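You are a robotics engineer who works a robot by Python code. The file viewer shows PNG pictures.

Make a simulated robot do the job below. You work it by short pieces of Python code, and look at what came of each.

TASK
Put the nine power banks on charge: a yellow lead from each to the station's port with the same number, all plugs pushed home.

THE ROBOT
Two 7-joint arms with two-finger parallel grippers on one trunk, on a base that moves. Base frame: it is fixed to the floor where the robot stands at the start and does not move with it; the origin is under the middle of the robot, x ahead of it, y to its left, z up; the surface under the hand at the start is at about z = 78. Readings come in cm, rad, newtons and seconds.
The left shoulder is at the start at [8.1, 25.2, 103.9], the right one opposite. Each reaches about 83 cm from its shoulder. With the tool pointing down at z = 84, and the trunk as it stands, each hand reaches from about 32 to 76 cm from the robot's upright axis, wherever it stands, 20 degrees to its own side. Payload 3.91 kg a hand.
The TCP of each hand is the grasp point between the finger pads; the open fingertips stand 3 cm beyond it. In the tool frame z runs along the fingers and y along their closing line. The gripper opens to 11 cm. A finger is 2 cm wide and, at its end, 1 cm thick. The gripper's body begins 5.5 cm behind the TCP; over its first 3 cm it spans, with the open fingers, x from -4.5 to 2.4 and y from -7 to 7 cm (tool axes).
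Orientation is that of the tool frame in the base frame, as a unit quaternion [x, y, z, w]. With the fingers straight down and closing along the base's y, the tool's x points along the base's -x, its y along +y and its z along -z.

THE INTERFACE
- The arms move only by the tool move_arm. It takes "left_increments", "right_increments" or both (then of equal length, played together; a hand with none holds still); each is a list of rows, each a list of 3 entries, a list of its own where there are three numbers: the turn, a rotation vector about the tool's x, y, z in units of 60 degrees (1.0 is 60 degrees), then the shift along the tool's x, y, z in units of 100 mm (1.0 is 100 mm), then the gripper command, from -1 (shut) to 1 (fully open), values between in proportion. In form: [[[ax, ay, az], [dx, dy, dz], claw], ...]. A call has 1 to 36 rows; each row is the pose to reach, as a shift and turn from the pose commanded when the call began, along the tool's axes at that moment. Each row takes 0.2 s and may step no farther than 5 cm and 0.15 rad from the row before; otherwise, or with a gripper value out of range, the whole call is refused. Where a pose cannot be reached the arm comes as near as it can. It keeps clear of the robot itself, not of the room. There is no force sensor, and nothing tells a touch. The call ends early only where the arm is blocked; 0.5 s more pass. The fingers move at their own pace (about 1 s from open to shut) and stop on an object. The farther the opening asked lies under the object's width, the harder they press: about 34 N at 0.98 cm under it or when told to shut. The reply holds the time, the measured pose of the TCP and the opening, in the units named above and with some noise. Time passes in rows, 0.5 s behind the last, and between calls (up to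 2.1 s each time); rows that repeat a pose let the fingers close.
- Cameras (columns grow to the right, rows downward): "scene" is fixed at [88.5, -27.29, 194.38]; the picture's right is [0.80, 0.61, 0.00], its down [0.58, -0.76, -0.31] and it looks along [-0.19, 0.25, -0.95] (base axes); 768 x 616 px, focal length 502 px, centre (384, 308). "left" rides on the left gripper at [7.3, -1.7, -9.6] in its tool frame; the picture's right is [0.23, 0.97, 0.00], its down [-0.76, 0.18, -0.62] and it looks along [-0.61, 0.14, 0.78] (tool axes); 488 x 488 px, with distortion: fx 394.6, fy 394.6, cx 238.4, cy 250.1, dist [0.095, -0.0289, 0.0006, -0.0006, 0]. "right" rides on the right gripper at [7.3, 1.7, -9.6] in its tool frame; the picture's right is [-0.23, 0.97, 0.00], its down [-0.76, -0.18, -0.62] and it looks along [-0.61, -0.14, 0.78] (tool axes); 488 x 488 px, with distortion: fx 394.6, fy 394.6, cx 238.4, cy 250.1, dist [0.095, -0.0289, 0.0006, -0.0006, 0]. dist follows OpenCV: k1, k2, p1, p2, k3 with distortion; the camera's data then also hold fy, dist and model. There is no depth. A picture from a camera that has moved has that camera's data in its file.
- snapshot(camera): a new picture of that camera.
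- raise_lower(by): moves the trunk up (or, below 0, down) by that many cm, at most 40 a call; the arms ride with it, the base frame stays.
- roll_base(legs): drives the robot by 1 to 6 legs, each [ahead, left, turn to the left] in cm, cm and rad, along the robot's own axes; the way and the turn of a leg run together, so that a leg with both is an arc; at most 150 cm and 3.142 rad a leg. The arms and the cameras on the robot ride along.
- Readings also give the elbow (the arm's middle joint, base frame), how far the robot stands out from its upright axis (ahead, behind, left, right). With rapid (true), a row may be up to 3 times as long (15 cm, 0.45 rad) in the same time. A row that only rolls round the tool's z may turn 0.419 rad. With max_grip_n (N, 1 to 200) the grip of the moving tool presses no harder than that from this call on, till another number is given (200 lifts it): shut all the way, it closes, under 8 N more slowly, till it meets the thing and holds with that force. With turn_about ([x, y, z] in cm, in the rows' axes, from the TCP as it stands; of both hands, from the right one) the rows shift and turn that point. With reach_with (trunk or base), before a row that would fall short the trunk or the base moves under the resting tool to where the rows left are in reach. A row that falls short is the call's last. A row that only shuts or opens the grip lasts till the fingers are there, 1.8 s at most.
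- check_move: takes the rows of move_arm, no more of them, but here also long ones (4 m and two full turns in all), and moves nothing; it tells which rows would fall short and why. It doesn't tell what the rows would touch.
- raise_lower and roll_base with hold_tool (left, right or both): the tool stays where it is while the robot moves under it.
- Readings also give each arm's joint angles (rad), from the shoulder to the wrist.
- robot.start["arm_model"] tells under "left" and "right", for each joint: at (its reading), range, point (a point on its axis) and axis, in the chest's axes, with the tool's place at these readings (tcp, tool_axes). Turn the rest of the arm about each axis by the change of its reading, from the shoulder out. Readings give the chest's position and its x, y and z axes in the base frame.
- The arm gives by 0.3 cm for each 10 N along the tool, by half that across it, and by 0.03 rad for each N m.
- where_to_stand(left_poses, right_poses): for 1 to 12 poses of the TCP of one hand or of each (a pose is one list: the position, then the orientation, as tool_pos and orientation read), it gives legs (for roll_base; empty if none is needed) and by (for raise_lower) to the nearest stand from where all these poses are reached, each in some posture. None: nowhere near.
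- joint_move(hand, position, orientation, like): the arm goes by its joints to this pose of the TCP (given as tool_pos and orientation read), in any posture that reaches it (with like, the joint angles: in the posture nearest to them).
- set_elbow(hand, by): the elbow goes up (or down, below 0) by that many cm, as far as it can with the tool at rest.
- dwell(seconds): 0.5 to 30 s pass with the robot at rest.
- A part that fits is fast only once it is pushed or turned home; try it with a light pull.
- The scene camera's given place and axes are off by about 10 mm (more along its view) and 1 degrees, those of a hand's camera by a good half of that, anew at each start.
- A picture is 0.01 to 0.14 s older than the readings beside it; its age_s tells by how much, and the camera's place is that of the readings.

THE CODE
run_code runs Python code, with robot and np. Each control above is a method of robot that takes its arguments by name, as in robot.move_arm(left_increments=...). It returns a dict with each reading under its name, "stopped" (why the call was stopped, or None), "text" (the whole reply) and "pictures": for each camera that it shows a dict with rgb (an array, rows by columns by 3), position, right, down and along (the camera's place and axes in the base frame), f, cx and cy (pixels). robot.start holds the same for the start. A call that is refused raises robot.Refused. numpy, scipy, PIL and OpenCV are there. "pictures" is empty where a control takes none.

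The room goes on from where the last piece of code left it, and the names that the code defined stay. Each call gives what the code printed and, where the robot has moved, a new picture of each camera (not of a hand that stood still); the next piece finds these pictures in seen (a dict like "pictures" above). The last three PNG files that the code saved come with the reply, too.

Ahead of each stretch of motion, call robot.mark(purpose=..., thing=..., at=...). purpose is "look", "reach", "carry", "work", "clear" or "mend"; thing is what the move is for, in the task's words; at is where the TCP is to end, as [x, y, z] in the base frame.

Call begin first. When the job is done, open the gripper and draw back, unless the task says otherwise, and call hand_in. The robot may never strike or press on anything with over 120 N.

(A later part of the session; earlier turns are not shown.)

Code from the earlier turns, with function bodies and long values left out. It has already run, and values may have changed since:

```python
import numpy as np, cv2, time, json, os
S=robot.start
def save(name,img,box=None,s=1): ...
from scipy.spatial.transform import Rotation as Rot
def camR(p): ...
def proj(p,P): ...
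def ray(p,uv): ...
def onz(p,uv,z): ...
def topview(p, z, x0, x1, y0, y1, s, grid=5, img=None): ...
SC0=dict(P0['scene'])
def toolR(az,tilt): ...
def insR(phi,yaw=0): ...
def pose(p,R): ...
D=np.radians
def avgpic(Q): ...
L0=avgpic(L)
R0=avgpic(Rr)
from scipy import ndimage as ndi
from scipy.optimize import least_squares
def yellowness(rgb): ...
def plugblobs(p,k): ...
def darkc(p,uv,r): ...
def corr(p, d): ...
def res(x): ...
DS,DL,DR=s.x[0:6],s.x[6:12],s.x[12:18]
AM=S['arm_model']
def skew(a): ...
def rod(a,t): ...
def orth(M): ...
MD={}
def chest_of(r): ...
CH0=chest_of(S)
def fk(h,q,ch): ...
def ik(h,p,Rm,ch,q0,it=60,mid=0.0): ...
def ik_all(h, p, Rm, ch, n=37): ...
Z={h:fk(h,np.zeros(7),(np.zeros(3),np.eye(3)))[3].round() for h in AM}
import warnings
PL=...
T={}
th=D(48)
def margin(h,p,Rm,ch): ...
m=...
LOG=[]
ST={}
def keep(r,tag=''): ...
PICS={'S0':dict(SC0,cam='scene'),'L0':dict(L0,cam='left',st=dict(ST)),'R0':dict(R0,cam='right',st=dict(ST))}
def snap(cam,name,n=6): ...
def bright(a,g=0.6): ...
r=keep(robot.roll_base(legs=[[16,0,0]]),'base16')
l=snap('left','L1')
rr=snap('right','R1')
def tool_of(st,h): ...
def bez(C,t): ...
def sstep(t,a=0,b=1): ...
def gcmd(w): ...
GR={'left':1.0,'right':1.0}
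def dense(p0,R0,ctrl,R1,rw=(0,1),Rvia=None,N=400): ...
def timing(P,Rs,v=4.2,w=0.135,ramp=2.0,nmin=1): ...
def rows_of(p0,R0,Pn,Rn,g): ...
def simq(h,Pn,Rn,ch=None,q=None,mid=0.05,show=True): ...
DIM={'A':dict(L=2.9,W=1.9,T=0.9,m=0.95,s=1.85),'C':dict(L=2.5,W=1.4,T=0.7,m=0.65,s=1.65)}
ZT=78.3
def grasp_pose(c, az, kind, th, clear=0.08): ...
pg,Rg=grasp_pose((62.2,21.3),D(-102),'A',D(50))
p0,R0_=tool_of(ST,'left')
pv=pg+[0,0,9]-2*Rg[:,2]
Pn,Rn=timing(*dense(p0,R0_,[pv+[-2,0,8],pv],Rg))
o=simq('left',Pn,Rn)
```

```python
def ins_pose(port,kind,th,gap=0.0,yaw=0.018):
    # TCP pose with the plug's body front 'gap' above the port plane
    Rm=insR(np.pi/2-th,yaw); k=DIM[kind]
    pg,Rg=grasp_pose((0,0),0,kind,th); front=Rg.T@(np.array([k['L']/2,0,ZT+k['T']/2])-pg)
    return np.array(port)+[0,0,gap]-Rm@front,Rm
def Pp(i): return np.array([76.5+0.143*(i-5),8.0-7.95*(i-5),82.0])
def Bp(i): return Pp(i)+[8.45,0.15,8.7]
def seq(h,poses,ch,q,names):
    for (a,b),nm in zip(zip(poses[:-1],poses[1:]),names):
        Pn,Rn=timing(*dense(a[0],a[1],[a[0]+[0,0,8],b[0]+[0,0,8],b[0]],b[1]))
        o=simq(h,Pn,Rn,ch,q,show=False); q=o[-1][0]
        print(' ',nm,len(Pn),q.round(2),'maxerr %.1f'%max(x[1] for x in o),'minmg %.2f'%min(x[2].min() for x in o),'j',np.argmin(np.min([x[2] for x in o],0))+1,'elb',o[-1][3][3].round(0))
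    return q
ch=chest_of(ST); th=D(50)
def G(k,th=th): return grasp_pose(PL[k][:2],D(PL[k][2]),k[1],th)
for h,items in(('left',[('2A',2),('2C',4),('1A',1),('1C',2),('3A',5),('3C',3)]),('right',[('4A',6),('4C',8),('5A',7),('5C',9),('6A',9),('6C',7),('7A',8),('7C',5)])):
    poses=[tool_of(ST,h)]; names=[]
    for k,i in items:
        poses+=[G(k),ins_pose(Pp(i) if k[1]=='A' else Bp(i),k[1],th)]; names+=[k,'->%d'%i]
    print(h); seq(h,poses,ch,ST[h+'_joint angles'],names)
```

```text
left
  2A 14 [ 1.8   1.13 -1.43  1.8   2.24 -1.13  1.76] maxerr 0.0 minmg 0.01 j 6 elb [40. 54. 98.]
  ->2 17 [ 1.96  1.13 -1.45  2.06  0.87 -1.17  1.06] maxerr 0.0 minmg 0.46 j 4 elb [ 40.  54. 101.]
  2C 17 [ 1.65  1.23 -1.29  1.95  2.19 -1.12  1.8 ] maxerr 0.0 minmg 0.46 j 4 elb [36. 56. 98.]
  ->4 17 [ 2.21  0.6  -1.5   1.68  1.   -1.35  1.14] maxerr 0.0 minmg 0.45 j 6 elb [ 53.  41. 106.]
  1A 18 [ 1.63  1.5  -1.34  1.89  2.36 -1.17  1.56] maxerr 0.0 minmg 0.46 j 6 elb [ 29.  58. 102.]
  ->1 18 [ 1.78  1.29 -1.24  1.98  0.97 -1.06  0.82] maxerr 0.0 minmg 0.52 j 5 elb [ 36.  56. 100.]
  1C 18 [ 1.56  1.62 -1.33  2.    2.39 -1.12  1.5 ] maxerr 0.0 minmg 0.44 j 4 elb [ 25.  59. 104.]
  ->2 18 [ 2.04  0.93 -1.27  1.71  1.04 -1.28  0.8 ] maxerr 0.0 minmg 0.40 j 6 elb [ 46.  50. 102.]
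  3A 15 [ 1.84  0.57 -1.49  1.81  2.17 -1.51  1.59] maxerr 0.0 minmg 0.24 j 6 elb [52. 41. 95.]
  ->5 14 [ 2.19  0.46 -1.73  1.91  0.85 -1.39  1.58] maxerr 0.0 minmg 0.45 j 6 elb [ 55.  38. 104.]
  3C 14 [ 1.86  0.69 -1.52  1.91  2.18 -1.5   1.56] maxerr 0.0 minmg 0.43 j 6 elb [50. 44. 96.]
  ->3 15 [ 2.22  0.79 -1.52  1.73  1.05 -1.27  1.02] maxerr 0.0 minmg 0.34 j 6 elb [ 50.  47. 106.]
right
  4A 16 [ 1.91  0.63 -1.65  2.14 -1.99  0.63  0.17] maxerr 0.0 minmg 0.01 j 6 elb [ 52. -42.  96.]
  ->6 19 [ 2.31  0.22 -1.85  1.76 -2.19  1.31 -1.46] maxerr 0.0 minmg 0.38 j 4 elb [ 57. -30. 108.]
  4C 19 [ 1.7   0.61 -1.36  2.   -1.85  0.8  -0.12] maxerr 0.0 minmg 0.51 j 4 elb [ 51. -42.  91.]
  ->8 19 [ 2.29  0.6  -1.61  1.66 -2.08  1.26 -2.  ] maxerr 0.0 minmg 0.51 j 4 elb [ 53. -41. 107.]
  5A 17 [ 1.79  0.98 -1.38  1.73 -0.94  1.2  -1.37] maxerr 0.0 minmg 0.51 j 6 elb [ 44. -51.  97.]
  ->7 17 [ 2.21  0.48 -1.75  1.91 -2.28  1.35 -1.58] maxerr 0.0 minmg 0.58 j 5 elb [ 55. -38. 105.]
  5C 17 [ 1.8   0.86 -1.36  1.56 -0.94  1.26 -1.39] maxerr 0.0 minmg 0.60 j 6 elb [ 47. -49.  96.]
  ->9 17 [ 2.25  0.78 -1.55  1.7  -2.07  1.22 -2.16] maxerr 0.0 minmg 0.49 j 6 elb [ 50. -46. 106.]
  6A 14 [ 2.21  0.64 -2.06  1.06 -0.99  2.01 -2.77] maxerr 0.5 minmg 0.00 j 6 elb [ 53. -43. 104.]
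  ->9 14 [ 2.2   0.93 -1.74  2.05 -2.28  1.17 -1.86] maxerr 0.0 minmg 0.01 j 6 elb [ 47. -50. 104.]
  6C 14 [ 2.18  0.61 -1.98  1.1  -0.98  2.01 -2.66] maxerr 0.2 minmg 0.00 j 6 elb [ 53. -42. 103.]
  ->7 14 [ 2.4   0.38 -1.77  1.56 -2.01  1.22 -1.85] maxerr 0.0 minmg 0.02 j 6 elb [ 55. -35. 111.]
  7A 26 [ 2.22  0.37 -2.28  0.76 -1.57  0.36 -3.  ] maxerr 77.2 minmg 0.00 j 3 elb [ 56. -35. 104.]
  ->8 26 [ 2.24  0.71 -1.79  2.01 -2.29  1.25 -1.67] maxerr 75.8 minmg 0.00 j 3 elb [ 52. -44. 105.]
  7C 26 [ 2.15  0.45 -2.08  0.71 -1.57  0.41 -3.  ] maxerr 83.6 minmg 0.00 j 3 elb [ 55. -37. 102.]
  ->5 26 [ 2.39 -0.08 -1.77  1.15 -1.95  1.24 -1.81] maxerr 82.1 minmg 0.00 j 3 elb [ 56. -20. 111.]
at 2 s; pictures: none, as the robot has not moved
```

```python
CMD={}
def play(h,Pn,Rn,g,base=None,tag='',**kw):
    p0,R0=base if base is not None else tool_of(ST,h)
    g=np.broadcast_to(g,len(Pn)).astype(float)
    r=keep(robot.move_arm(**{h+'_increments':rows_of(p0,R0,Pn,Rn,g)},**kw),tag)
    GR[h]=float(g[-1]); CMD[h]=(Pn[-1].copy(),Rn[-1].copy())
    tp,tR=tool_of(ST,h)
    print(tag,'rows',len(Pn),'t',ST['time_s'],'pos',tp,'err',(tp-Pn[-1]).round(2),'rot',Rot.from_matrix(tR@Rn[-1].T).as_rotvec().round(3),'w',ST[h+'_width'],'q',ST[h+'_joint angles'],'chest',ST['chest position'])
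    return r
robot.mark(purpose='reach',thing='large plug of a yellow lead',at=[float(v) for v in pg])
Pn,Rn=timing(*dense(p0,R0_,[pv+[-2,0,8],pv],Rg))
r=play('left',Pn,Rn,np.linspace(1,gcmd(3.6),len(Pn)),tag='view2A')
l=snap('left','L2')
save('a.png',bright(l['rgb'],0.8),None,2.2)
print(l['position'],r['pictures'].keys())
```

```text
view2A rows 14 t 4.8 pos [62.74 24.83 91.3 ] err [-0.21  0.02 -0.06] rot [ 0.004  0.002 -0.001] w 3.64 q [2.094, 1.176, -1.499, 1.819, 2.37, -1.262, 1.873] chest [22.46, -0.05, 104.9]
[ 65.06  26.89 103.01] dict_keys([])
at 5 s; pictures: scene, left, a.png
```

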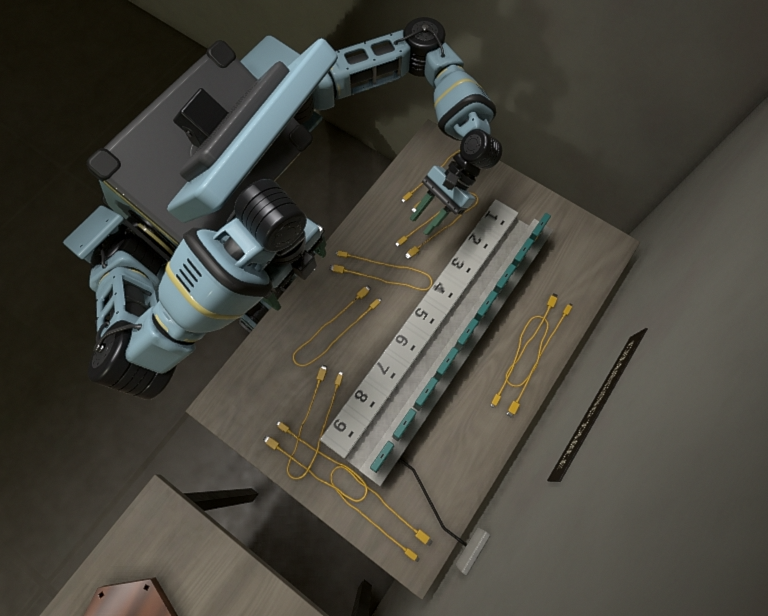

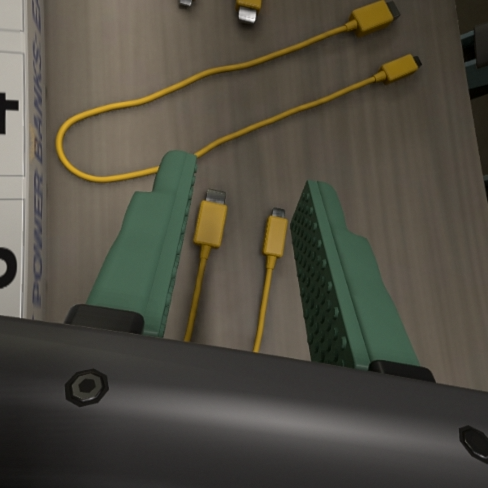

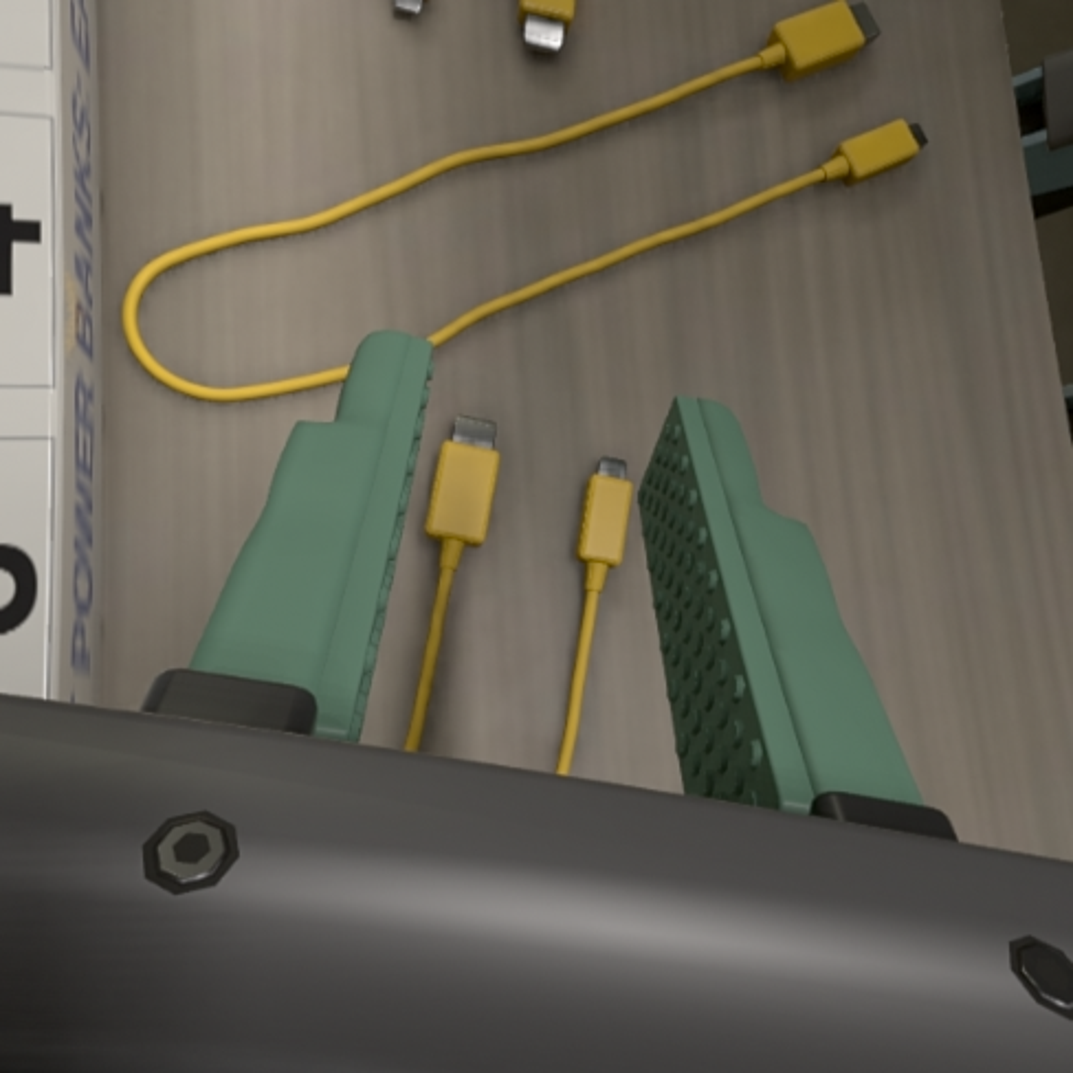

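```python
save('a.png',l['rgb'],(170,140,340,290),7)
save('b.png',l['rgb'],(330,0,440,90),10)
save('c.png',PICS['L1']['rgb'],(180,20,400,150),6)
```

```text
at 5 s; pictures: a.png, b.png, c.png
```

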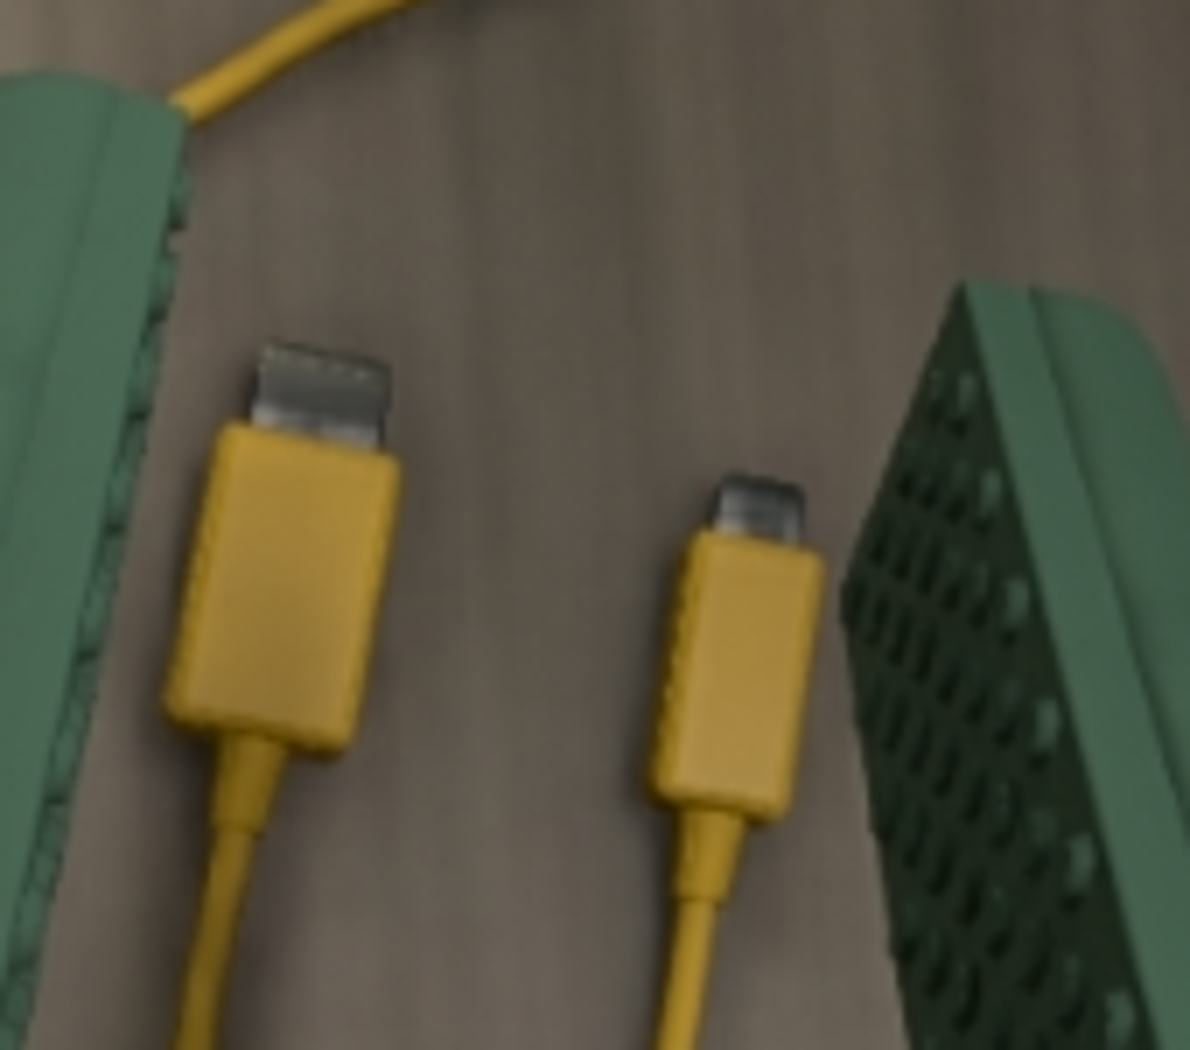

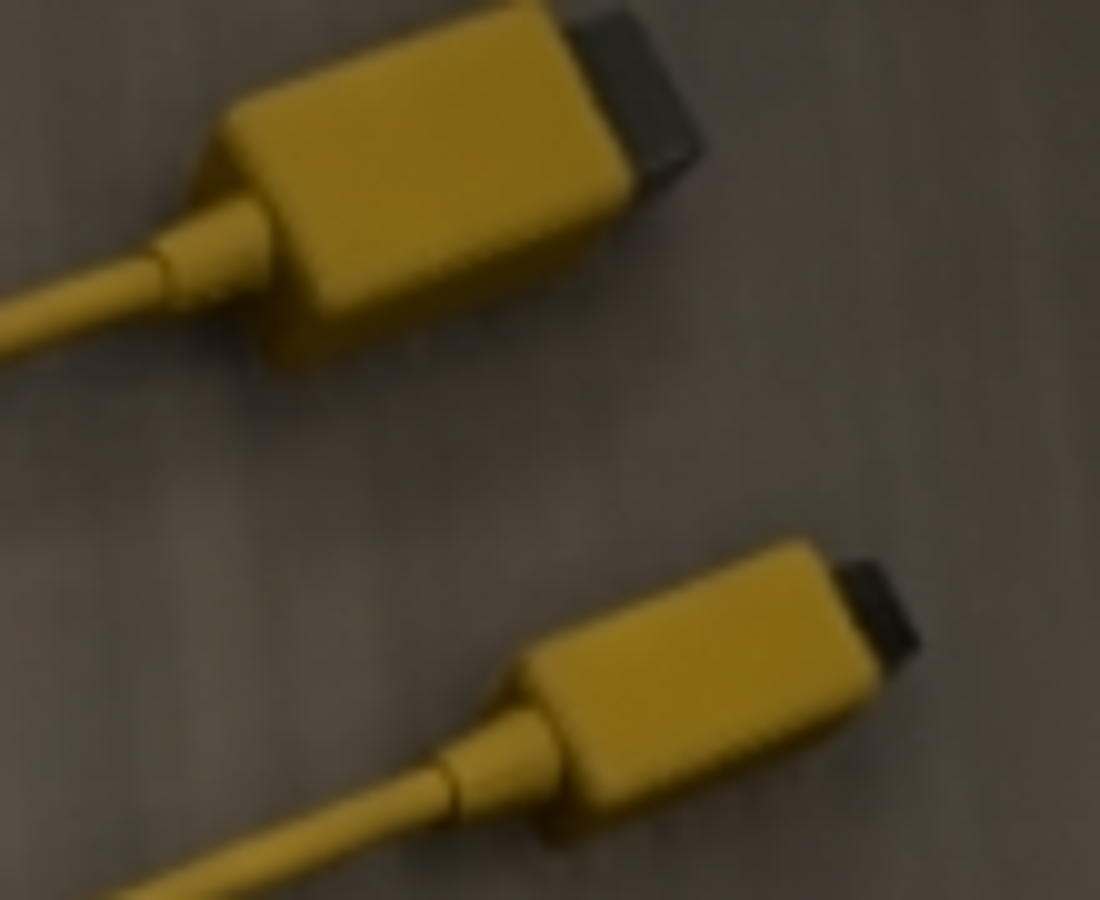

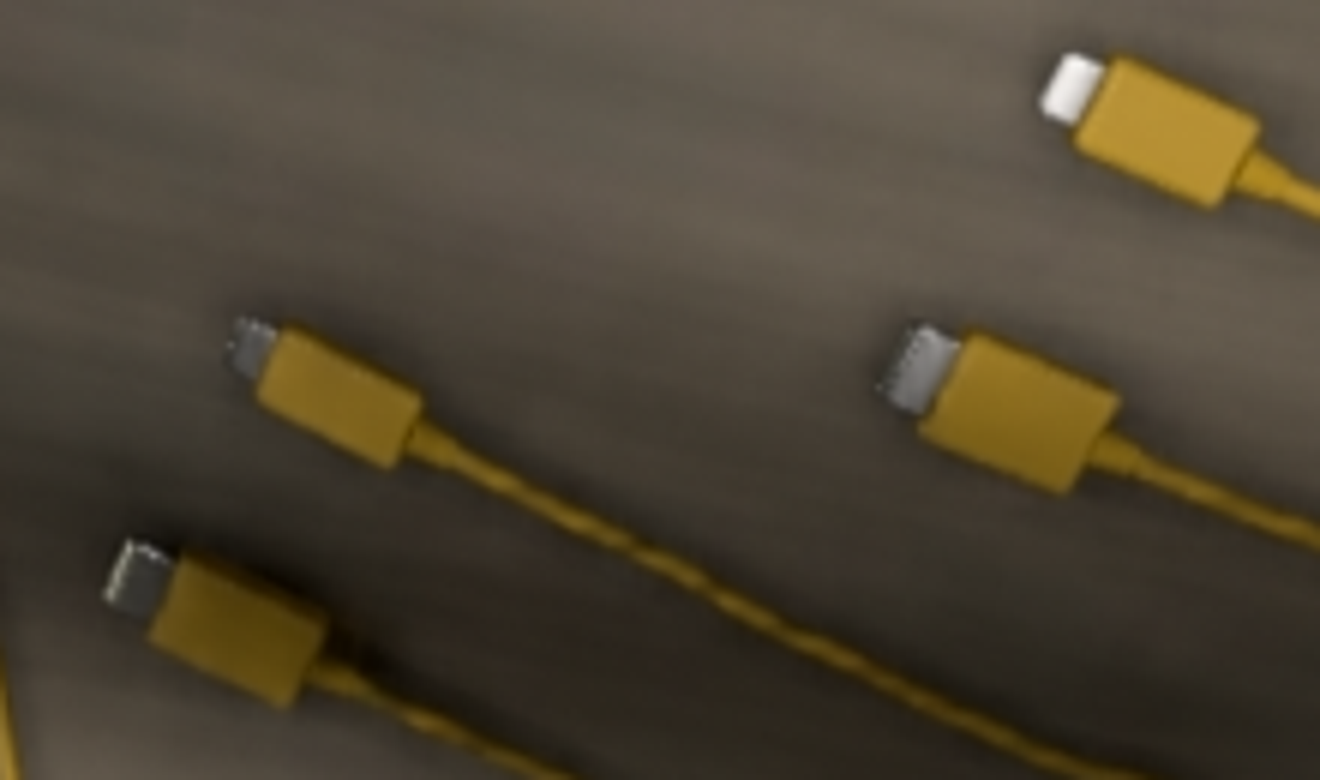

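```python
import itertools
FX=394.6; KK=np.array([[FX,0,238.4],[0,FX,250.1],[0,0,1]]); DD=np.array([0.095,-0.0289,0.0006,-0.0006,0])
def intr(cam): return dict(f=502.5,cx=384.,cy=308.) if cam=='scene' else dict(f=FX,cx=238.4,cy=250.1,dist=DD)
def mkcam(cam,t,Rm,rgb=None):
    p=intr(cam); p.update(position=np.array(t),right=Rm[:,0],down=Rm[:,1],along=Rm[:,2],rgb=rgb,cam=cam); return p
def expm(v):
    t=np.sqrt(v[0]*v[0]+v[1]*v[1]+v[2]*v[2]); return np.eye(3)+skew(v) if t<1e-9 else rod(np.asarray(v)/t,t)
def logm(M): return Rot.from_matrix(M).as_rotvec()
def nrm_rays(cam,uv): return ray(mkcam(cam,np.zeros(3),np.eye(3)),uv)
NOM={'left':(np.array([7.3,-1.7,-9.6]),orth(np.array([[0.2265,0.974,0.002],[-0.762,0.1785,-0.6225],[-0.6065,0.1395,0.7825]]).T)),
     'right':(np.array([7.3,1.7,-9.6]),orth(np.array([[-0.229,0.9735,0.0015],[-0.762,-0.178,-0.6225],[-0.606,-0.143,0.7825]]).T))}
def box_edges(h):
    out=[]
    for ax in range(3):
        o=[i for i in range(3) if i!=ax]
        for s1,s2 in itertools.product((-1,1),(-1,1)):
            sg=np.zeros(3); sg[o[0]]=s1; sg[o[1]]=s2; out.append((ax,sg))
    return out
EDG=box_edges(None)
def sample(img,uv): return ndi.map_coordinates(img,[uv[...,1],uv[...,0]],order=3,mode='nearest',prefilter=False)
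def chan(p,kind):
    key='_'+kind
    if key not in p:
        a=p['rgb'].astype(float)
        c={'y':a[...,0]-a[...,2],'g':a.mean(2),'t':(a[...,1]+a[...,2])/2-a[...,0],'G':a[...,1]}[kind]
        p[key]=ndi.spline_filter(c,3)
    return p[key]
def find_edge(img,uv,n,rng=2.5,sign=-1,minc=12,half=1.6):
    # step along n (px); sign -1: value falls outward. returns point, contrast
    s=np.arange(-rng-3,rng+3.01,0.2); v=sample(img,uv[None]+s[:,None]*n[None])*(-sign)
    g=-np.gradient(ndi.gaussian_filter1d(v,2),s); m=np.abs(s)<=rng
    i=np.argmax(np.where(m,g*np.exp(-0.5*(s/(1.2*rng))**2),-1e9)); s0=s[i]
    if abs(s0)>rng-0.15: return None
    for it in range(3):
        vi,vo=np.interp([s0-half,s0+half],s,v); mid=(vi+vo)/2; mm=np.abs(s-s0)<half
        c=np.where((v[:-1]>=mid)&(v[1:]<mid)&mm[:-1])[0]
        if len(c)==0: return None
        j=c[np.argmin(np.abs(s[c]-s0))]; s0=s[j]+0.2*(v[j]-mid)/(v[j]-v[j+1])
    if vi-vo<minc: return None
    return uv+s0*n,vi-vo
RB=0.1
def plug_edges(pic,cam,t,Rm,dims,rng=2.5,step=2.5,occl=None):
    h=np.array(dims)/2-RB; c=(cam['position']-t)@Rm; img=chan(pic,'y'); out=[]
    for k,(ax,sg) in enumerate(EDG):
        o=[i for i in range(3) if i!=ax]; vis=[sg[i]*c[i]>h[i] for i in o]
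        if vis[0]==vis[1]: continue
        e=np.eye(3)[ax]; a=sg*h; nn=np.cross(e,a-c); nn/=np.linalg.norm(nn)
        if nn@sg<0: nn=-nn
        ends=proj(cam,t+(np.array([a-e*h[ax],a+e*h[ax]]))@Rm.T); ln=np.linalg.norm(ends[1]-ends[0])
        if ln<5: continue
        for u in np.linspace(-1,1,max(2,int(ln/step)))*h[ax]*(1-2.5/ln):
            q=a+e*u+nn*RB
            if ax==1 and sg[0]<0 and abs(u)<0.5: continue
            if ax==1 and sg[0]>0 and c[0]>h[0] and abs(u)<h[1]-0.1: continue
            if ax==2 and abs(c[1])>0.3*abs(c[0]) : pass
            W=t+np.array([q,q+nn*0.05,q+e*0.05])@Rm.T
            if occl is not None and occl(W[0]): continue
            uv=proj(cam,W); tg=uv[2]-uv[0]; n2=np.array([tg[1],-tg[0]]); n2/=np.linalg.norm(n2)
            if n2@(uv[1]-uv[0])<0: n2=-n2
            if not(4<uv[0,0]<img.shape[1]-5 and 4<uv[0,1]<img.shape[0]-5): continue
            f=find_edge(img,uv[0],n2,rng)
            if f is None: continue
            ci=pic['rgb'][int(round(f[0][1]-2*n2[1])),int(round(f[0][0]-2*n2[0]))]
            if ci[0]<ci[1]*1.08 or ci[2]>0.6*ci[0]: continue
            out.append((k,f[0][0],f[0][1],f[1]))
    return np.array(out).reshape(-1,4)
EAX=np.array([np.eye(3)[e[0]] for e in EDG]); ESG=np.array([e[1] for e in EDG])
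def box_res(ct,cR,f,ks,rays,t,Rm,dims,rb=RB):
    h=np.array(dims)/2-rb; c=(ct-t)@Rm; d=rays@(Rm.T@cR).T; e=EAX[ks]; sg=ESG[ks]; a=sg*h
    n=np.cross(e,d); n/=np.linalg.norm(n,axis=1,keepdims=True); n*=np.sign((n*sg).sum(1))[:,None]
    return (((c-a)*n).sum(1)-rb)*f/np.linalg.norm(c)
def Rz(a): return rod(np.array([0,0,1.]),a)
def fit_flat(pic,cam,xya,kind,zt,dims=None,rngs=(6,4,2.5,2),occl=None):
    dims=dims or [DIM[kind][k] for k in 'LWT']; x=np.array(xya,float); E=None
    for rng in rngs:
        E=plug_edges(pic,cam,np.array([x[0],x[1],zt+dims[2]/2]),Rz(x[2]),dims,rng,occl=occl)
        if len(E)<8: return None
        rays=nrm_rays(cam['cam'],E[:,1:3]); ks=E[:,0].astype(int)
        s=least_squares(lambda x:box_res(cam['position'],camR(cam),cam['f'],ks,rays,np.array([x[0],x[1],zt+dims[2]/2]),Rz(x[2]),dims),x,loss='soft_l1',f_scale=0.5); x=s.x
    return x,E,s.fun
def overlay(pic,box,s,pts=(),lines=(),g=0.8):
    x0,y0,x1,y1=box; im=cv2.resize(bright(pic['rgb'],g)[y0:y1,x0:x1],None,fx=s,fy=s,interpolation=cv2.INTER_CUBIC)
    f=lambda uv:tuple(int(round(v*16)) for v in ((np.asarray(uv)-[x0,y0]+0.5)*s-0.5))
    for P,col in lines:
        for a,b in zip(P[:-1],P[1:]): cv2.line(im,f(a),f(b),col,1,cv2.LINE_AA,4)
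    for P,col in pts:
        for a in P: cv2.circle(im,f(a),28,col,-1,cv2.LINE_AA,4)
    return im
c2=corr(PICS['L2'],DL); c2['cam']='left'
pts=[]
for k in('2A','2C','3A','3C'):
    uv={'2A':(210,224),'2C':(275,236),'3A':(372,17),'3C':(400,67)}[k]; c=onz(c2,uv,79.0)[0]
    x,E,rs=fit_flat(PICS['L2'],c2,(c[0],c[1],D(PL[k][2])),k[1],78.3); print(k,x[:2],np.degrees(x[2]),len(E),rs.mean().round(2),rs.std().round(2)); pts.append((E[:,1:3],(255,0,0)))
save('a.png',overlay(PICS['L2'],(170,140,340,290),7,pts)); save('b.png',overlay(PICS['L2'],(330,0,440,90),10,pts))
save('c.png',overlay(PICS['L1'],(0,100,488,260),3))
```

```text
2A [62.095 21.478] -101.57867793127276 30 -0.55 1.12
2C [58.015 22.164] -103.21538088391641 35 -1.1 0.55
3A [49.978  6.174] 218.24546133360712 23 -0.46 0.9
3C [48.081  9.965] 208.4857995919288 31 -0.9 0.71
at 5 s; pictures: a.png, b.png, c.png
```

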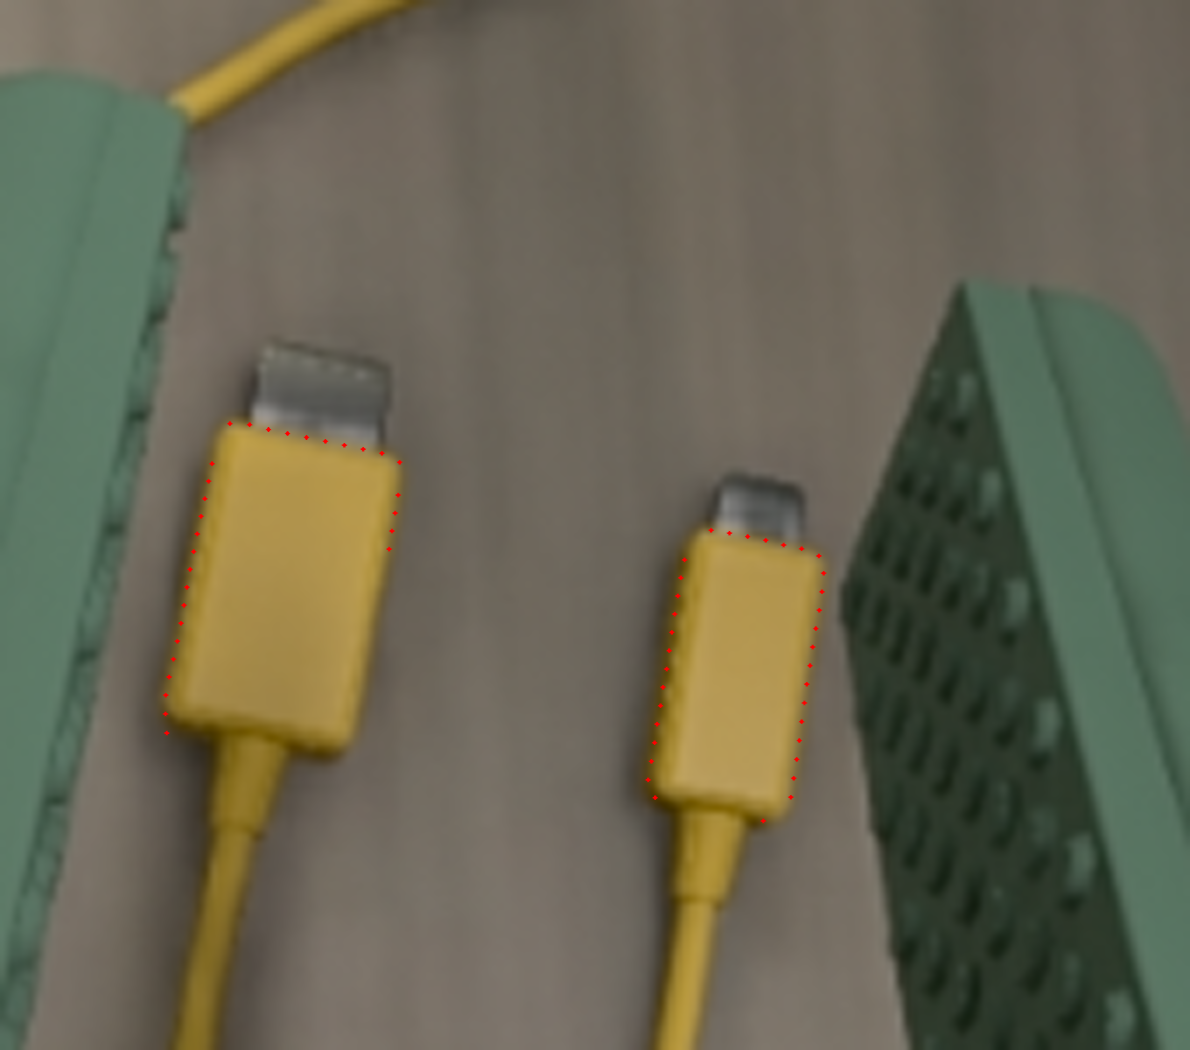

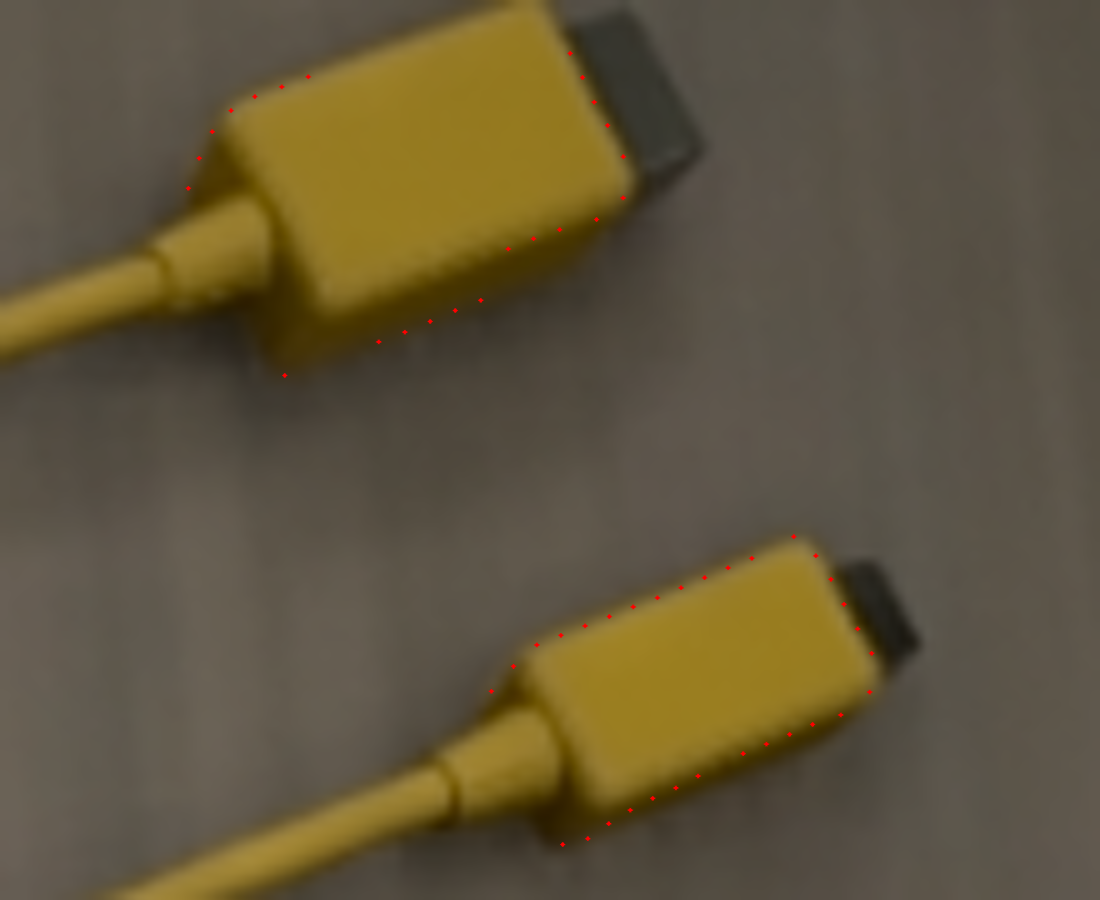

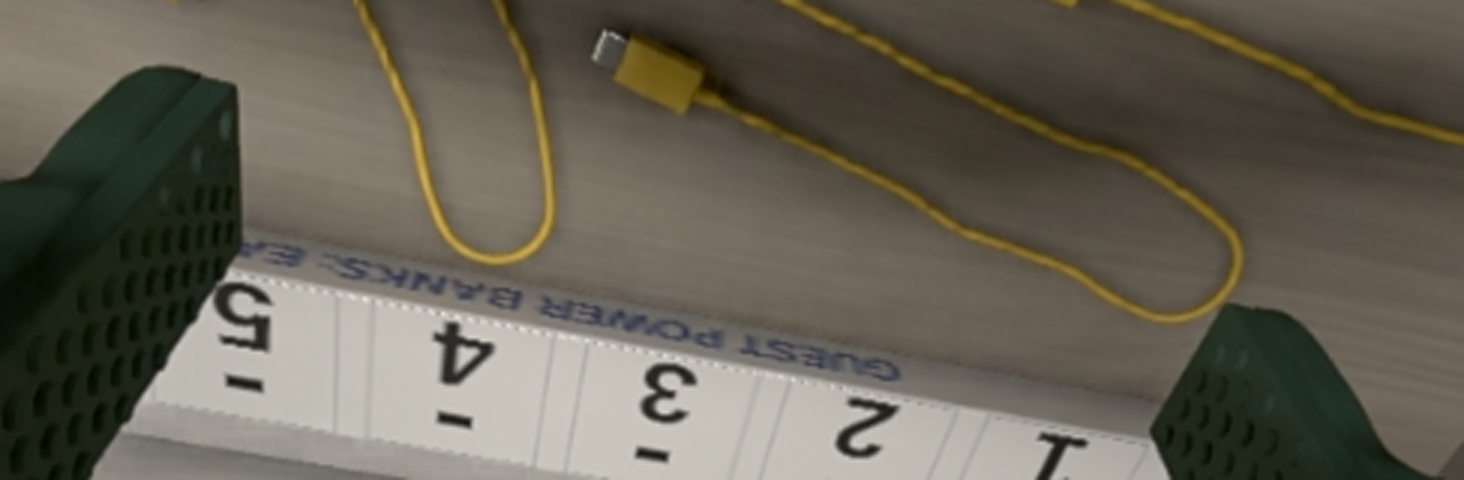

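```python
def chan(p,kind):
    key='_'+kind
    if key not in p:
        a=p['rgb'].astype(float)
        c={'y':lambda:a[...,0]-a[...,2],'g':lambda:a.mean(2),'t':lambda:(a[...,1]+a[...,2])/2-a[...,0],'G':lambda:a[...,1],
           's':lambda:150*np.clip((a[...,0]-a[...,2])/(a[...,0]+8),0.1,0.62)}[kind]()
        p[key]=ndi.spline_filter(c,3)
    return p[key]
def yedge(pic,uv,n2,rng):
    f=find_edge(chan(pic,'s'),uv,n2,rng,minc=18)
    if f is None: return None
    s=np.arange(-4,4.01,0.2); v=sample(chan(pic,'y'),f[0][None]+s[:,None]*n2[None]); s0=0
    for it in range(2):
        vi,vo=np.interp([s0-1.5,s0+1.5],s,v); mid=(vi+vo)/2
        c=np.where((v[:-1]>=mid)&(v[1:]<mid)&(np.abs(s[:-1]-s0)<1.5))[0]
        if len(c)==0: return None
        j=c[np.argmin(np.abs(s[c]-s0))]; s0=s[j]+0.2*(v[j]-mid)/(v[j]-v[j+1])
    return f[0]+0.5*s0*n2,vi-vo
def plug_edges(pic,cam,t,Rm,dims,rng=2.5,step=2.5,occl=None):
    h=np.array(dims)/2-RB; c=(cam['position']-t)@Rm; out=[]; H,Wd=pic['rgb'].shape[:2]
    for k,(ax,sg) in enumerate(EDG):
        o=[i for i in range(3) if i!=ax]; vis=[sg[i]*c[i]>h[i] for i in o]
        if vis[0]==vis[1]: continue
        e=np.eye(3)[ax]; a=sg*h; nn=np.cross(e,a-c); nn/=np.linalg.norm(nn)
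        if nn@sg<0: nn=-nn
        ends=proj(cam,t+(np.array([a-e*h[ax],a+e*h[ax]]))@Rm.T); ln=np.linalg.norm(ends[1]-ends[0])
        if ln<5: continue
        for u in np.linspace(-1,1,max(2,int(ln/(step if ax!=1 else step*0.6))))*h[ax]*(1-2.0/ln):
            q=a+e*u+nn*RB
            if ax==1 and sg[0]<0 and abs(u)<0.42: continue
            if ax==1 and sg[0]>0 and c[0]>h[0] : continue
            W=t+np.array([q,q+nn*0.05,q+e*0.05])@Rm.T
            if occl is not None and occl(W[0]): continue
            uv=proj(cam,W); tg=uv[2]-uv[0]; n2=np.array([tg[1],-tg[0]]); n2/=np.linalg.norm(n2)
            if n2@(uv[1]-uv[0])<0: n2=-n2
            if not(6<uv[0,0]<Wd-7 and 6<uv[0,1]<H-7): continue
            f=yedge(pic,uv[0],n2,rng)
            if f is None: continue
            out.append((k,f[0][0],f[0][1],f[1]))
    return np.array(out).reshape(-1,4)
# ---------- generic Gauss-Newton ----------
X={}; BL={}
def solve(blocks,X,free=None,it=8,verbose=False,cov=False):
    names=sorted({n for b in blocks for n in b[0] if free is None or n in free}); off={}; n=0
    for k in names: off[k]=n; n+=len(X[k])
    for _ in range(it):
        Hh=np.zeros((n,n)); g=np.zeros(n); cost=0
        for keys,fn,rob in blocks:
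            fk_=[k for k in keys if k in off]
            if not fk_: continue
            a=[X[k] for k in keys]; r=fn(*a); w=1/np.sqrt(1+(r/rob)**2) if rob else np.ones(len(r)); cost+=((r*w)**2).sum()
            J=[];ix=[]
            for k in fk_:
                i=keys.index(k)
                for j in range(len(X[k])):
                    b=list(a); b[i]=a[i].copy(); b[i][j]+=1e-5; J.append((fn(*b)-r)/1e-5); ix.append(off[k]+j)
            J=np.array(J)*w; Hh[np.ix_(ix,ix)]+=J@J.T; g[ix]+=J@(r*w)
        dx=-np.linalg.solve(Hh+1e-6*np.eye(n),g)
        for k in names: X[k]=X[k]+dx[off[k]:off[k]+len(X[k])]
        if verbose: print('cost %.1f step %.4f'%(cost,np.abs(dx).max()))
        if np.abs(dx).max()<1e-3: break
    if cov:
        C=np.linalg.inv(Hh+1e-6*np.eye(n)); return {k:np.sqrt(np.diag(C))[off[k]:off[k]+len(X[k])] for k in names}
def prior(k,m,s): m=np.array(m,float); s=np.array(s,float); BL['pr',k]=([k],lambda x:(x-m)/s,0); X.setdefault(k,m.copy())
def he(h,x): t,Rm=NOM[h]; return t+x[:3],Rm@expm(x[3:6])
REF={}
def cpose(n,x): t,Rm=REF[n]; return t+x[:3],Rm@expm(x[3:6])
def cam_of(n): return mkcam(PICS[n]['cam'],*cpose(n,X['c'+n]),rgb=PICS[n]['rgb'])
def toolfrom(n,xc=None,xh=None):
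    h=PICS[n]['cam']; ct,cR=cpose(n,X['c'+n] if xc is None else xc); ht,hR=he(h,X['he'+h] if xh is None else xh); tR=cR@hR.T
    return ct-tR@ht,tR
SIG=dict(tp=0.08,tr=0.0015,cp=0.06,cr=0.001)
def addpic(n):
    p=PICS[n]; h=p['cam']; ct,cR=np.array(p['position']),orth(camR(p)); nt,nR=NOM[h]
    t2R=cR@nR.T; t2=ct-t2R@nt; t1,t1R=tool_of(p['st'],h); ht,hR=he(h,X['he'+h])
    REF[n]=(t2+t2R@ht,t2R@hR); X['c'+n]=np.zeros(6)
    def fn(xc,xh,xo):
        tp,tR=toolfrom(n,xc,xh)
        return np.r_[(tp-t1)/SIG['tp'],logm(t1R.T@tR)/SIG['tr'],(tp-t2-t2R@xo[:3])/SIG['cp'],(logm(t2R.T@tR)-xo[3:])/SIG['cr']]
    BL['rd',n]=(['c'+n,'he'+h,'no'+h],fn,0)
for h in('left','right'):
    prior('he'+h,np.zeros(6),[.5]*3+[.01]*3); prior('no'+h,np.zeros(6),[.04]*3+[.001]*3)
X['heleft']=np.r_[NOM['left'][1]@DL[:3],DL[3:]]; X['heright']=np.r_[NOM['right'][1]@DR[:3],DR[3:]]
REF['S0']=(np.array(SC0['position']),orth(camR(SC0))); prior('cS0',np.zeros(6),[1]*3+[.017]*3); X['cS0']=np.r_[REF['S0'][1]@DS[:3],DS[3:]]
prior('zt',[78.3],[1]); prior('dA',[2.7,1.65,0.9],[.3]*3); prior('dC',[2.4,1.2,0.7],[.3]*3); prior('st',[76.5,8.0,82,0.018,7.95],[2,2,2,.05,.3])
prior('ebleft',[0],[.3]); prior('ebright',[0],[.3]); prior('ebscene',[0],[.3])
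def stR(st): return Rz(st[3])
def portpos(st,i): return st[:3]+stR(st)@np.array([0,-(i-5)*st[4],0])
def addpts(n,tag,keys,fnP,uv,sig,rob=2):
    cam=PICS[n]['cam']; uv=np.array(uv,float); rr=nrm_rays(cam,uv); rr=rr[:,:2]/rr[:,2:]; f=intr(cam)['f']
    def fn(xc,*a):
        ct,cR=cpose(n,xc); q=(np.atleast_2d(fnP(*a))-ct)@cR; return ((q[:,:2]/q[:,2:]-rr)*f/sig).ravel()
    BL[tag,n]=(['c'+n]+keys,fn,rob)
def addports(n,idx,r=6):
    c=cam_of(n); uv=[darkc(PICS[n],proj(c,portpos(X['st'],i))[0],r) for i in idx]
    addpts(n,'ports',['st'],lambda st:np.array([portpos(st,i) for i in idx]),uv,0.15); return uv
def addplug(n,k,occl=None,sig=0.8,rngs=(6,4,2.5,2)):
    c=cam_of(n); kind=k[1]; key='p'+k
    o=fit_flat(PICS[n],c,X[key],kind,X['zt'][0],list(X['d'+kind]),occl=occl,rngs=rngs)
    if o is None: print('no fit',n,k); return
    E=o[1]; rays=nrm_rays(c['cam'],E[:,1:3]); ks=E[:,0].astype(int); f=c['f']
    def fn(xc,xp,zt,dm,eb):
        ct,cR=cpose(n,xc); return (box_res(ct,cR,f,ks,rays,np.array([xp[0],xp[1],zt[0]+dm[2]/2]),Rz(xp[2]),dm)-eb[0])/sig
    BL['plug',n,k]=(['c'+n,key,'zt','d'+kind,'eb'+c['cam']],fn,1.0); return o
for n in('L0','L1','L2','R0','R1'): addpic(n)
addports('S0',range(1,10),5); addports('L0',range(1,7)); addports('L1',range(1,6),7); addports('R0',range(5,10),5); addports('R1',range(6,10),6)
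for k,(x,y,a) in PL.items(): prior('p'+k,[x,y,D(a)],[3,3,.5])
solve(list(BL.values()),X,verbose=True)
print(X['st'])
VIS={'L0':['1A','1C','2A','2C','3C'],'L1':['1A','1C','2A','2C','4A','4C'],'L2':['2A','2C','3A','3C'],'R0':['3A','3C','4A','4C','5A','5C','6C'],'R1':['4C','5A','5C','6A','6C','7A','7C','9A','9C'],'S0':list(PL)}
for rep in range(3):
    for n,ks in VIS.items():
        for k in ks: addplug(n,k,rngs=(4,2.5,2))
    sd=solve(list(BL.values()),X,cov=True)
    for k in('zt','dA','dC','st','heleft','heright','ebleft','ebright','ebscene'): print(k,X[k],sd[k])
for k,b in BL.items():
    if k[0]!='pr':
        r=b[1](*[X[a] for a in b[0]]); print(k,len(r),'%.2f'%np.sqrt((r**2).mean()),end='; ')
```

```text
cost 183.0 step 0.7032
cost 29.2 step 0.1021
cost 24.9 step 0.0043
cost 24.9 step 0.0002
[76.845  8.158 81.653  0.02   8.009]
no fit L0 1C
no fit L0 2C
no fit L0 3C
no fit L1 2C
no fit L1 4C
no fit R0 3C
no fit R0 5C
no fit R0 6C
no fit R1 5C
no fit R1 6C
no fit R1 7A
no fit R1 7C
no fit R1 9A
no fit R1 9C
no fit S0 1C
no fit S0 2C
no fit S0 3C
no fit S0 4C
no fit S0 5C
no fit S0 6C
no fit S0 7A
no fit S0 7C
no fit S0 8C
no fit S0 9A
no fit S0 9C
zt [78.484] [0.27]
dA [2.767 1.731 0.831] [0.035 0.031 0.061]
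dC [2.506 1.316 0.672] [0.13  0.043 0.107]
st [76.946  8.012 81.774  0.018  8.007] [0.16  0.194 0.272 0.003 0.023]
heleft [-0.299  0.223  0.052  0.    -0.008 -0.006] [0.169 0.183 0.265 0.003 0.002 0.003]
heright [ 0.104 -0.547 -0.066  0.005  0.005 -0.005] [0.222 0.253 0.287 0.004 0.003 0.003]
ebleft [0.005] [0.184]
ebright [0.067] [0.139]
ebscene [0.227] [0.111]
no fit L0 2C
no fit R0 5C
no fit R0 6C
no fit R1 7A
no fit R1 7C
no fit R1 9A
no fit R1 9C
no fit S0 1C
no fit S0 2C
no fit S0 3C
no fit S0 4C
no fit S0 5C
no fit S0 7A
no fit S0 7C
no fit S0 8C
no fit S0 9A
no fit S0 9C
zt [78.494] [0.267]
dA [2.772 1.729 0.803] [0.033 0.029 0.054]
dC [2.554 1.294 0.741] [0.044 0.03  0.063]
st [76.949  7.995 81.775  0.019  8.009] [0.157 0.19  0.269 0.003 0.022]
heleft [-0.282  0.212  0.038  0.    -0.008 -0.006] [0.159 0.178 0.261 0.003 0.002 0.003]
heright [ 0.106 -0.594 -0.076  0.005  0.006 -0.005] [0.214 0.241 0.284 0.004 0.003 0.003]
ebleft [0.04] [0.165]
ebright [0.128] [0.125]
ebscene [0.248] [0.102]
no fit L0 2C
no fit R0 5C
no fit R0 6C
no fit R1 6C
no fit R1 7A
no fit R1 7C
no fit R1 9A
no fit R1 9C
no fit S0 1C
no fit S0 2C
no fit S0 3C
no fit S0 4C
no fit S0 5C
no fit S0 7A
no fit S0 7C
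no fit S0 8C
no fit S0 9A
no fit S0 9C
zt [78.493] [0.267]
dA [2.774 1.73  0.804] [0.033 0.029 0.054]
dC [2.558 1.295 0.742] [0.044 0.03  0.063]
st [76.947  7.995 81.774  0.019  8.009] [0.157 0.19  0.269 0.003 0.022]
heleft [-0.28   0.217  0.039  0.    -0.008 -0.006] [0.159 0.178 0.261 0.003 0.002 0.003]
heright [ 0.109 -0.598 -0.075  0.005  0.006 -0.005] [0.214 0.241 0.284 0.004 0.003 0.003]
ebleft [0.032] [0.164]
ebright [0.124] [0.125]
ebscene [0.251] [0.101]
('rd', 'L0') 12 0.69; ('rd', 'L1') 12 0.36; ('rd', 'L2') 12 0.55; ('rd', 'R0') 12 0.41; ('rd', 'R1') 12 0.55; ('ports', 'S0') 18 0.13; ('ports', 'L0') 12 0.19; ('ports', 'L1') 10 0.14; ('ports', 'R0') 10 0.18; ('ports', 'R1') 8 0.16; ('plug', 'L0', '1A') 15 0.21; ('plug', 'L0', '2A') 15 0.21; ('plug', 'L1', '1A') 23 0.13; ('plug', 'L1', '1C') 20 0.23; ('plug', 'L1', '2A') 21 0.49; ('plug', 'L1', '4A') 30 0.15; ('plug', 'L2', '2A') 55 0.27; ('plug', 'L2', '2C') 41 0.18; ('plug', 'L2', '3A') 34 0.27; ('plug', 'L2', '3C') 37 0.18; ('plug', 'R0', '3A') 20 0.20; ('plug', 'R0', '4A') 26 0.36; ('plug', 'R0', '4C') 19 0.23; ('plug', 'R0', '5A') 13 0.25; ('plug', 'R1', '4C') 25 0.20; ('plug', 'R1', '5A') 20 0.22; ('plug', 'R1', '6A') 20 0.21; ('plug', 'S0', '1A') 8 0.30; ('plug', 'S0', '2A') 8 0.33; ('plug', 'S0', '3A') 13 0.43; ('plug', 'S0', '4A') 13 0.57; ('plug', 'S0', '5A') 14 0.38; ('plug', 'S0', '6A') 14 0.39; ('plug', 'S0', '8A') 12 0.33; ('plug', 'L0', '1C') 15 0.12; ('plug', 'L0', '3C') 19 0.19; ('plug', 'L1', '2C') 20 0.40; ('plug', 'L1', '4C') 23 0.09; ('plug', 'R0', '3C') 17 0.13; ('plug', 'R1', '5C') 15 0.15; ('plug', 'R1', '6C') 17 0.27; ('plug', 'S0', '6C') 11 0.36;
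at 5 s; pictures: none, as the robot has not moved
```

```python
prior('st',[76.9,8.0,82,0.018,8.0],[2,2,2,.05,.004])
def toolcam(h): return mkcam(h,*he(h,X['he'+h]))
def fingerlines(h,w,a=1.0,zt=3.0):
    c=toolcam(h); return [(proj(c,[[a,s*w/2,-3],[a,s*w/2,zt],[-a,s*w/2,zt],[-a,s*w/2,-3]]),(255,0,0)) for s in(-1,1)]
def tile(ims,cols):
    H=max(i.shape[0] for i in ims); W=max(i.shape[1] for i in ims); rows=-(-len(ims)//cols); o=np.zeros((H*rows,W*cols,3),np.uint8)
    for k,i in enumerate(ims): o[k//cols*H:k//cols*H+i.shape[0],k%cols*W:k%cols*W+i.shape[1]]=i
    return o
save('a.png',tile([overlay(PICS['L1'],(40,110,110,210),6,lines=fingerlines('left',11.03),g=.55),overlay(PICS['L0'],(370,190,440,290),6,lines=fingerlines('left',11.03),g=.55),
 overlay(PICS['L2'],(150,140,220,240),6,lines=fingerlines('left',3.64)),overlay(PICS['L2'],(275,170,345,270),6,lines=fingerlines('left',3.64)),
 overlay(PICS['R0'],(60,195,130,295),6,lines=fingerlines('right',11.0),g=.55),overlay(PICS['R0'],(405,125,475,225),6,lines=fingerlines('right',11.0),g=.55)],3))
```

```text
at 5 s; pictures: a.png
```

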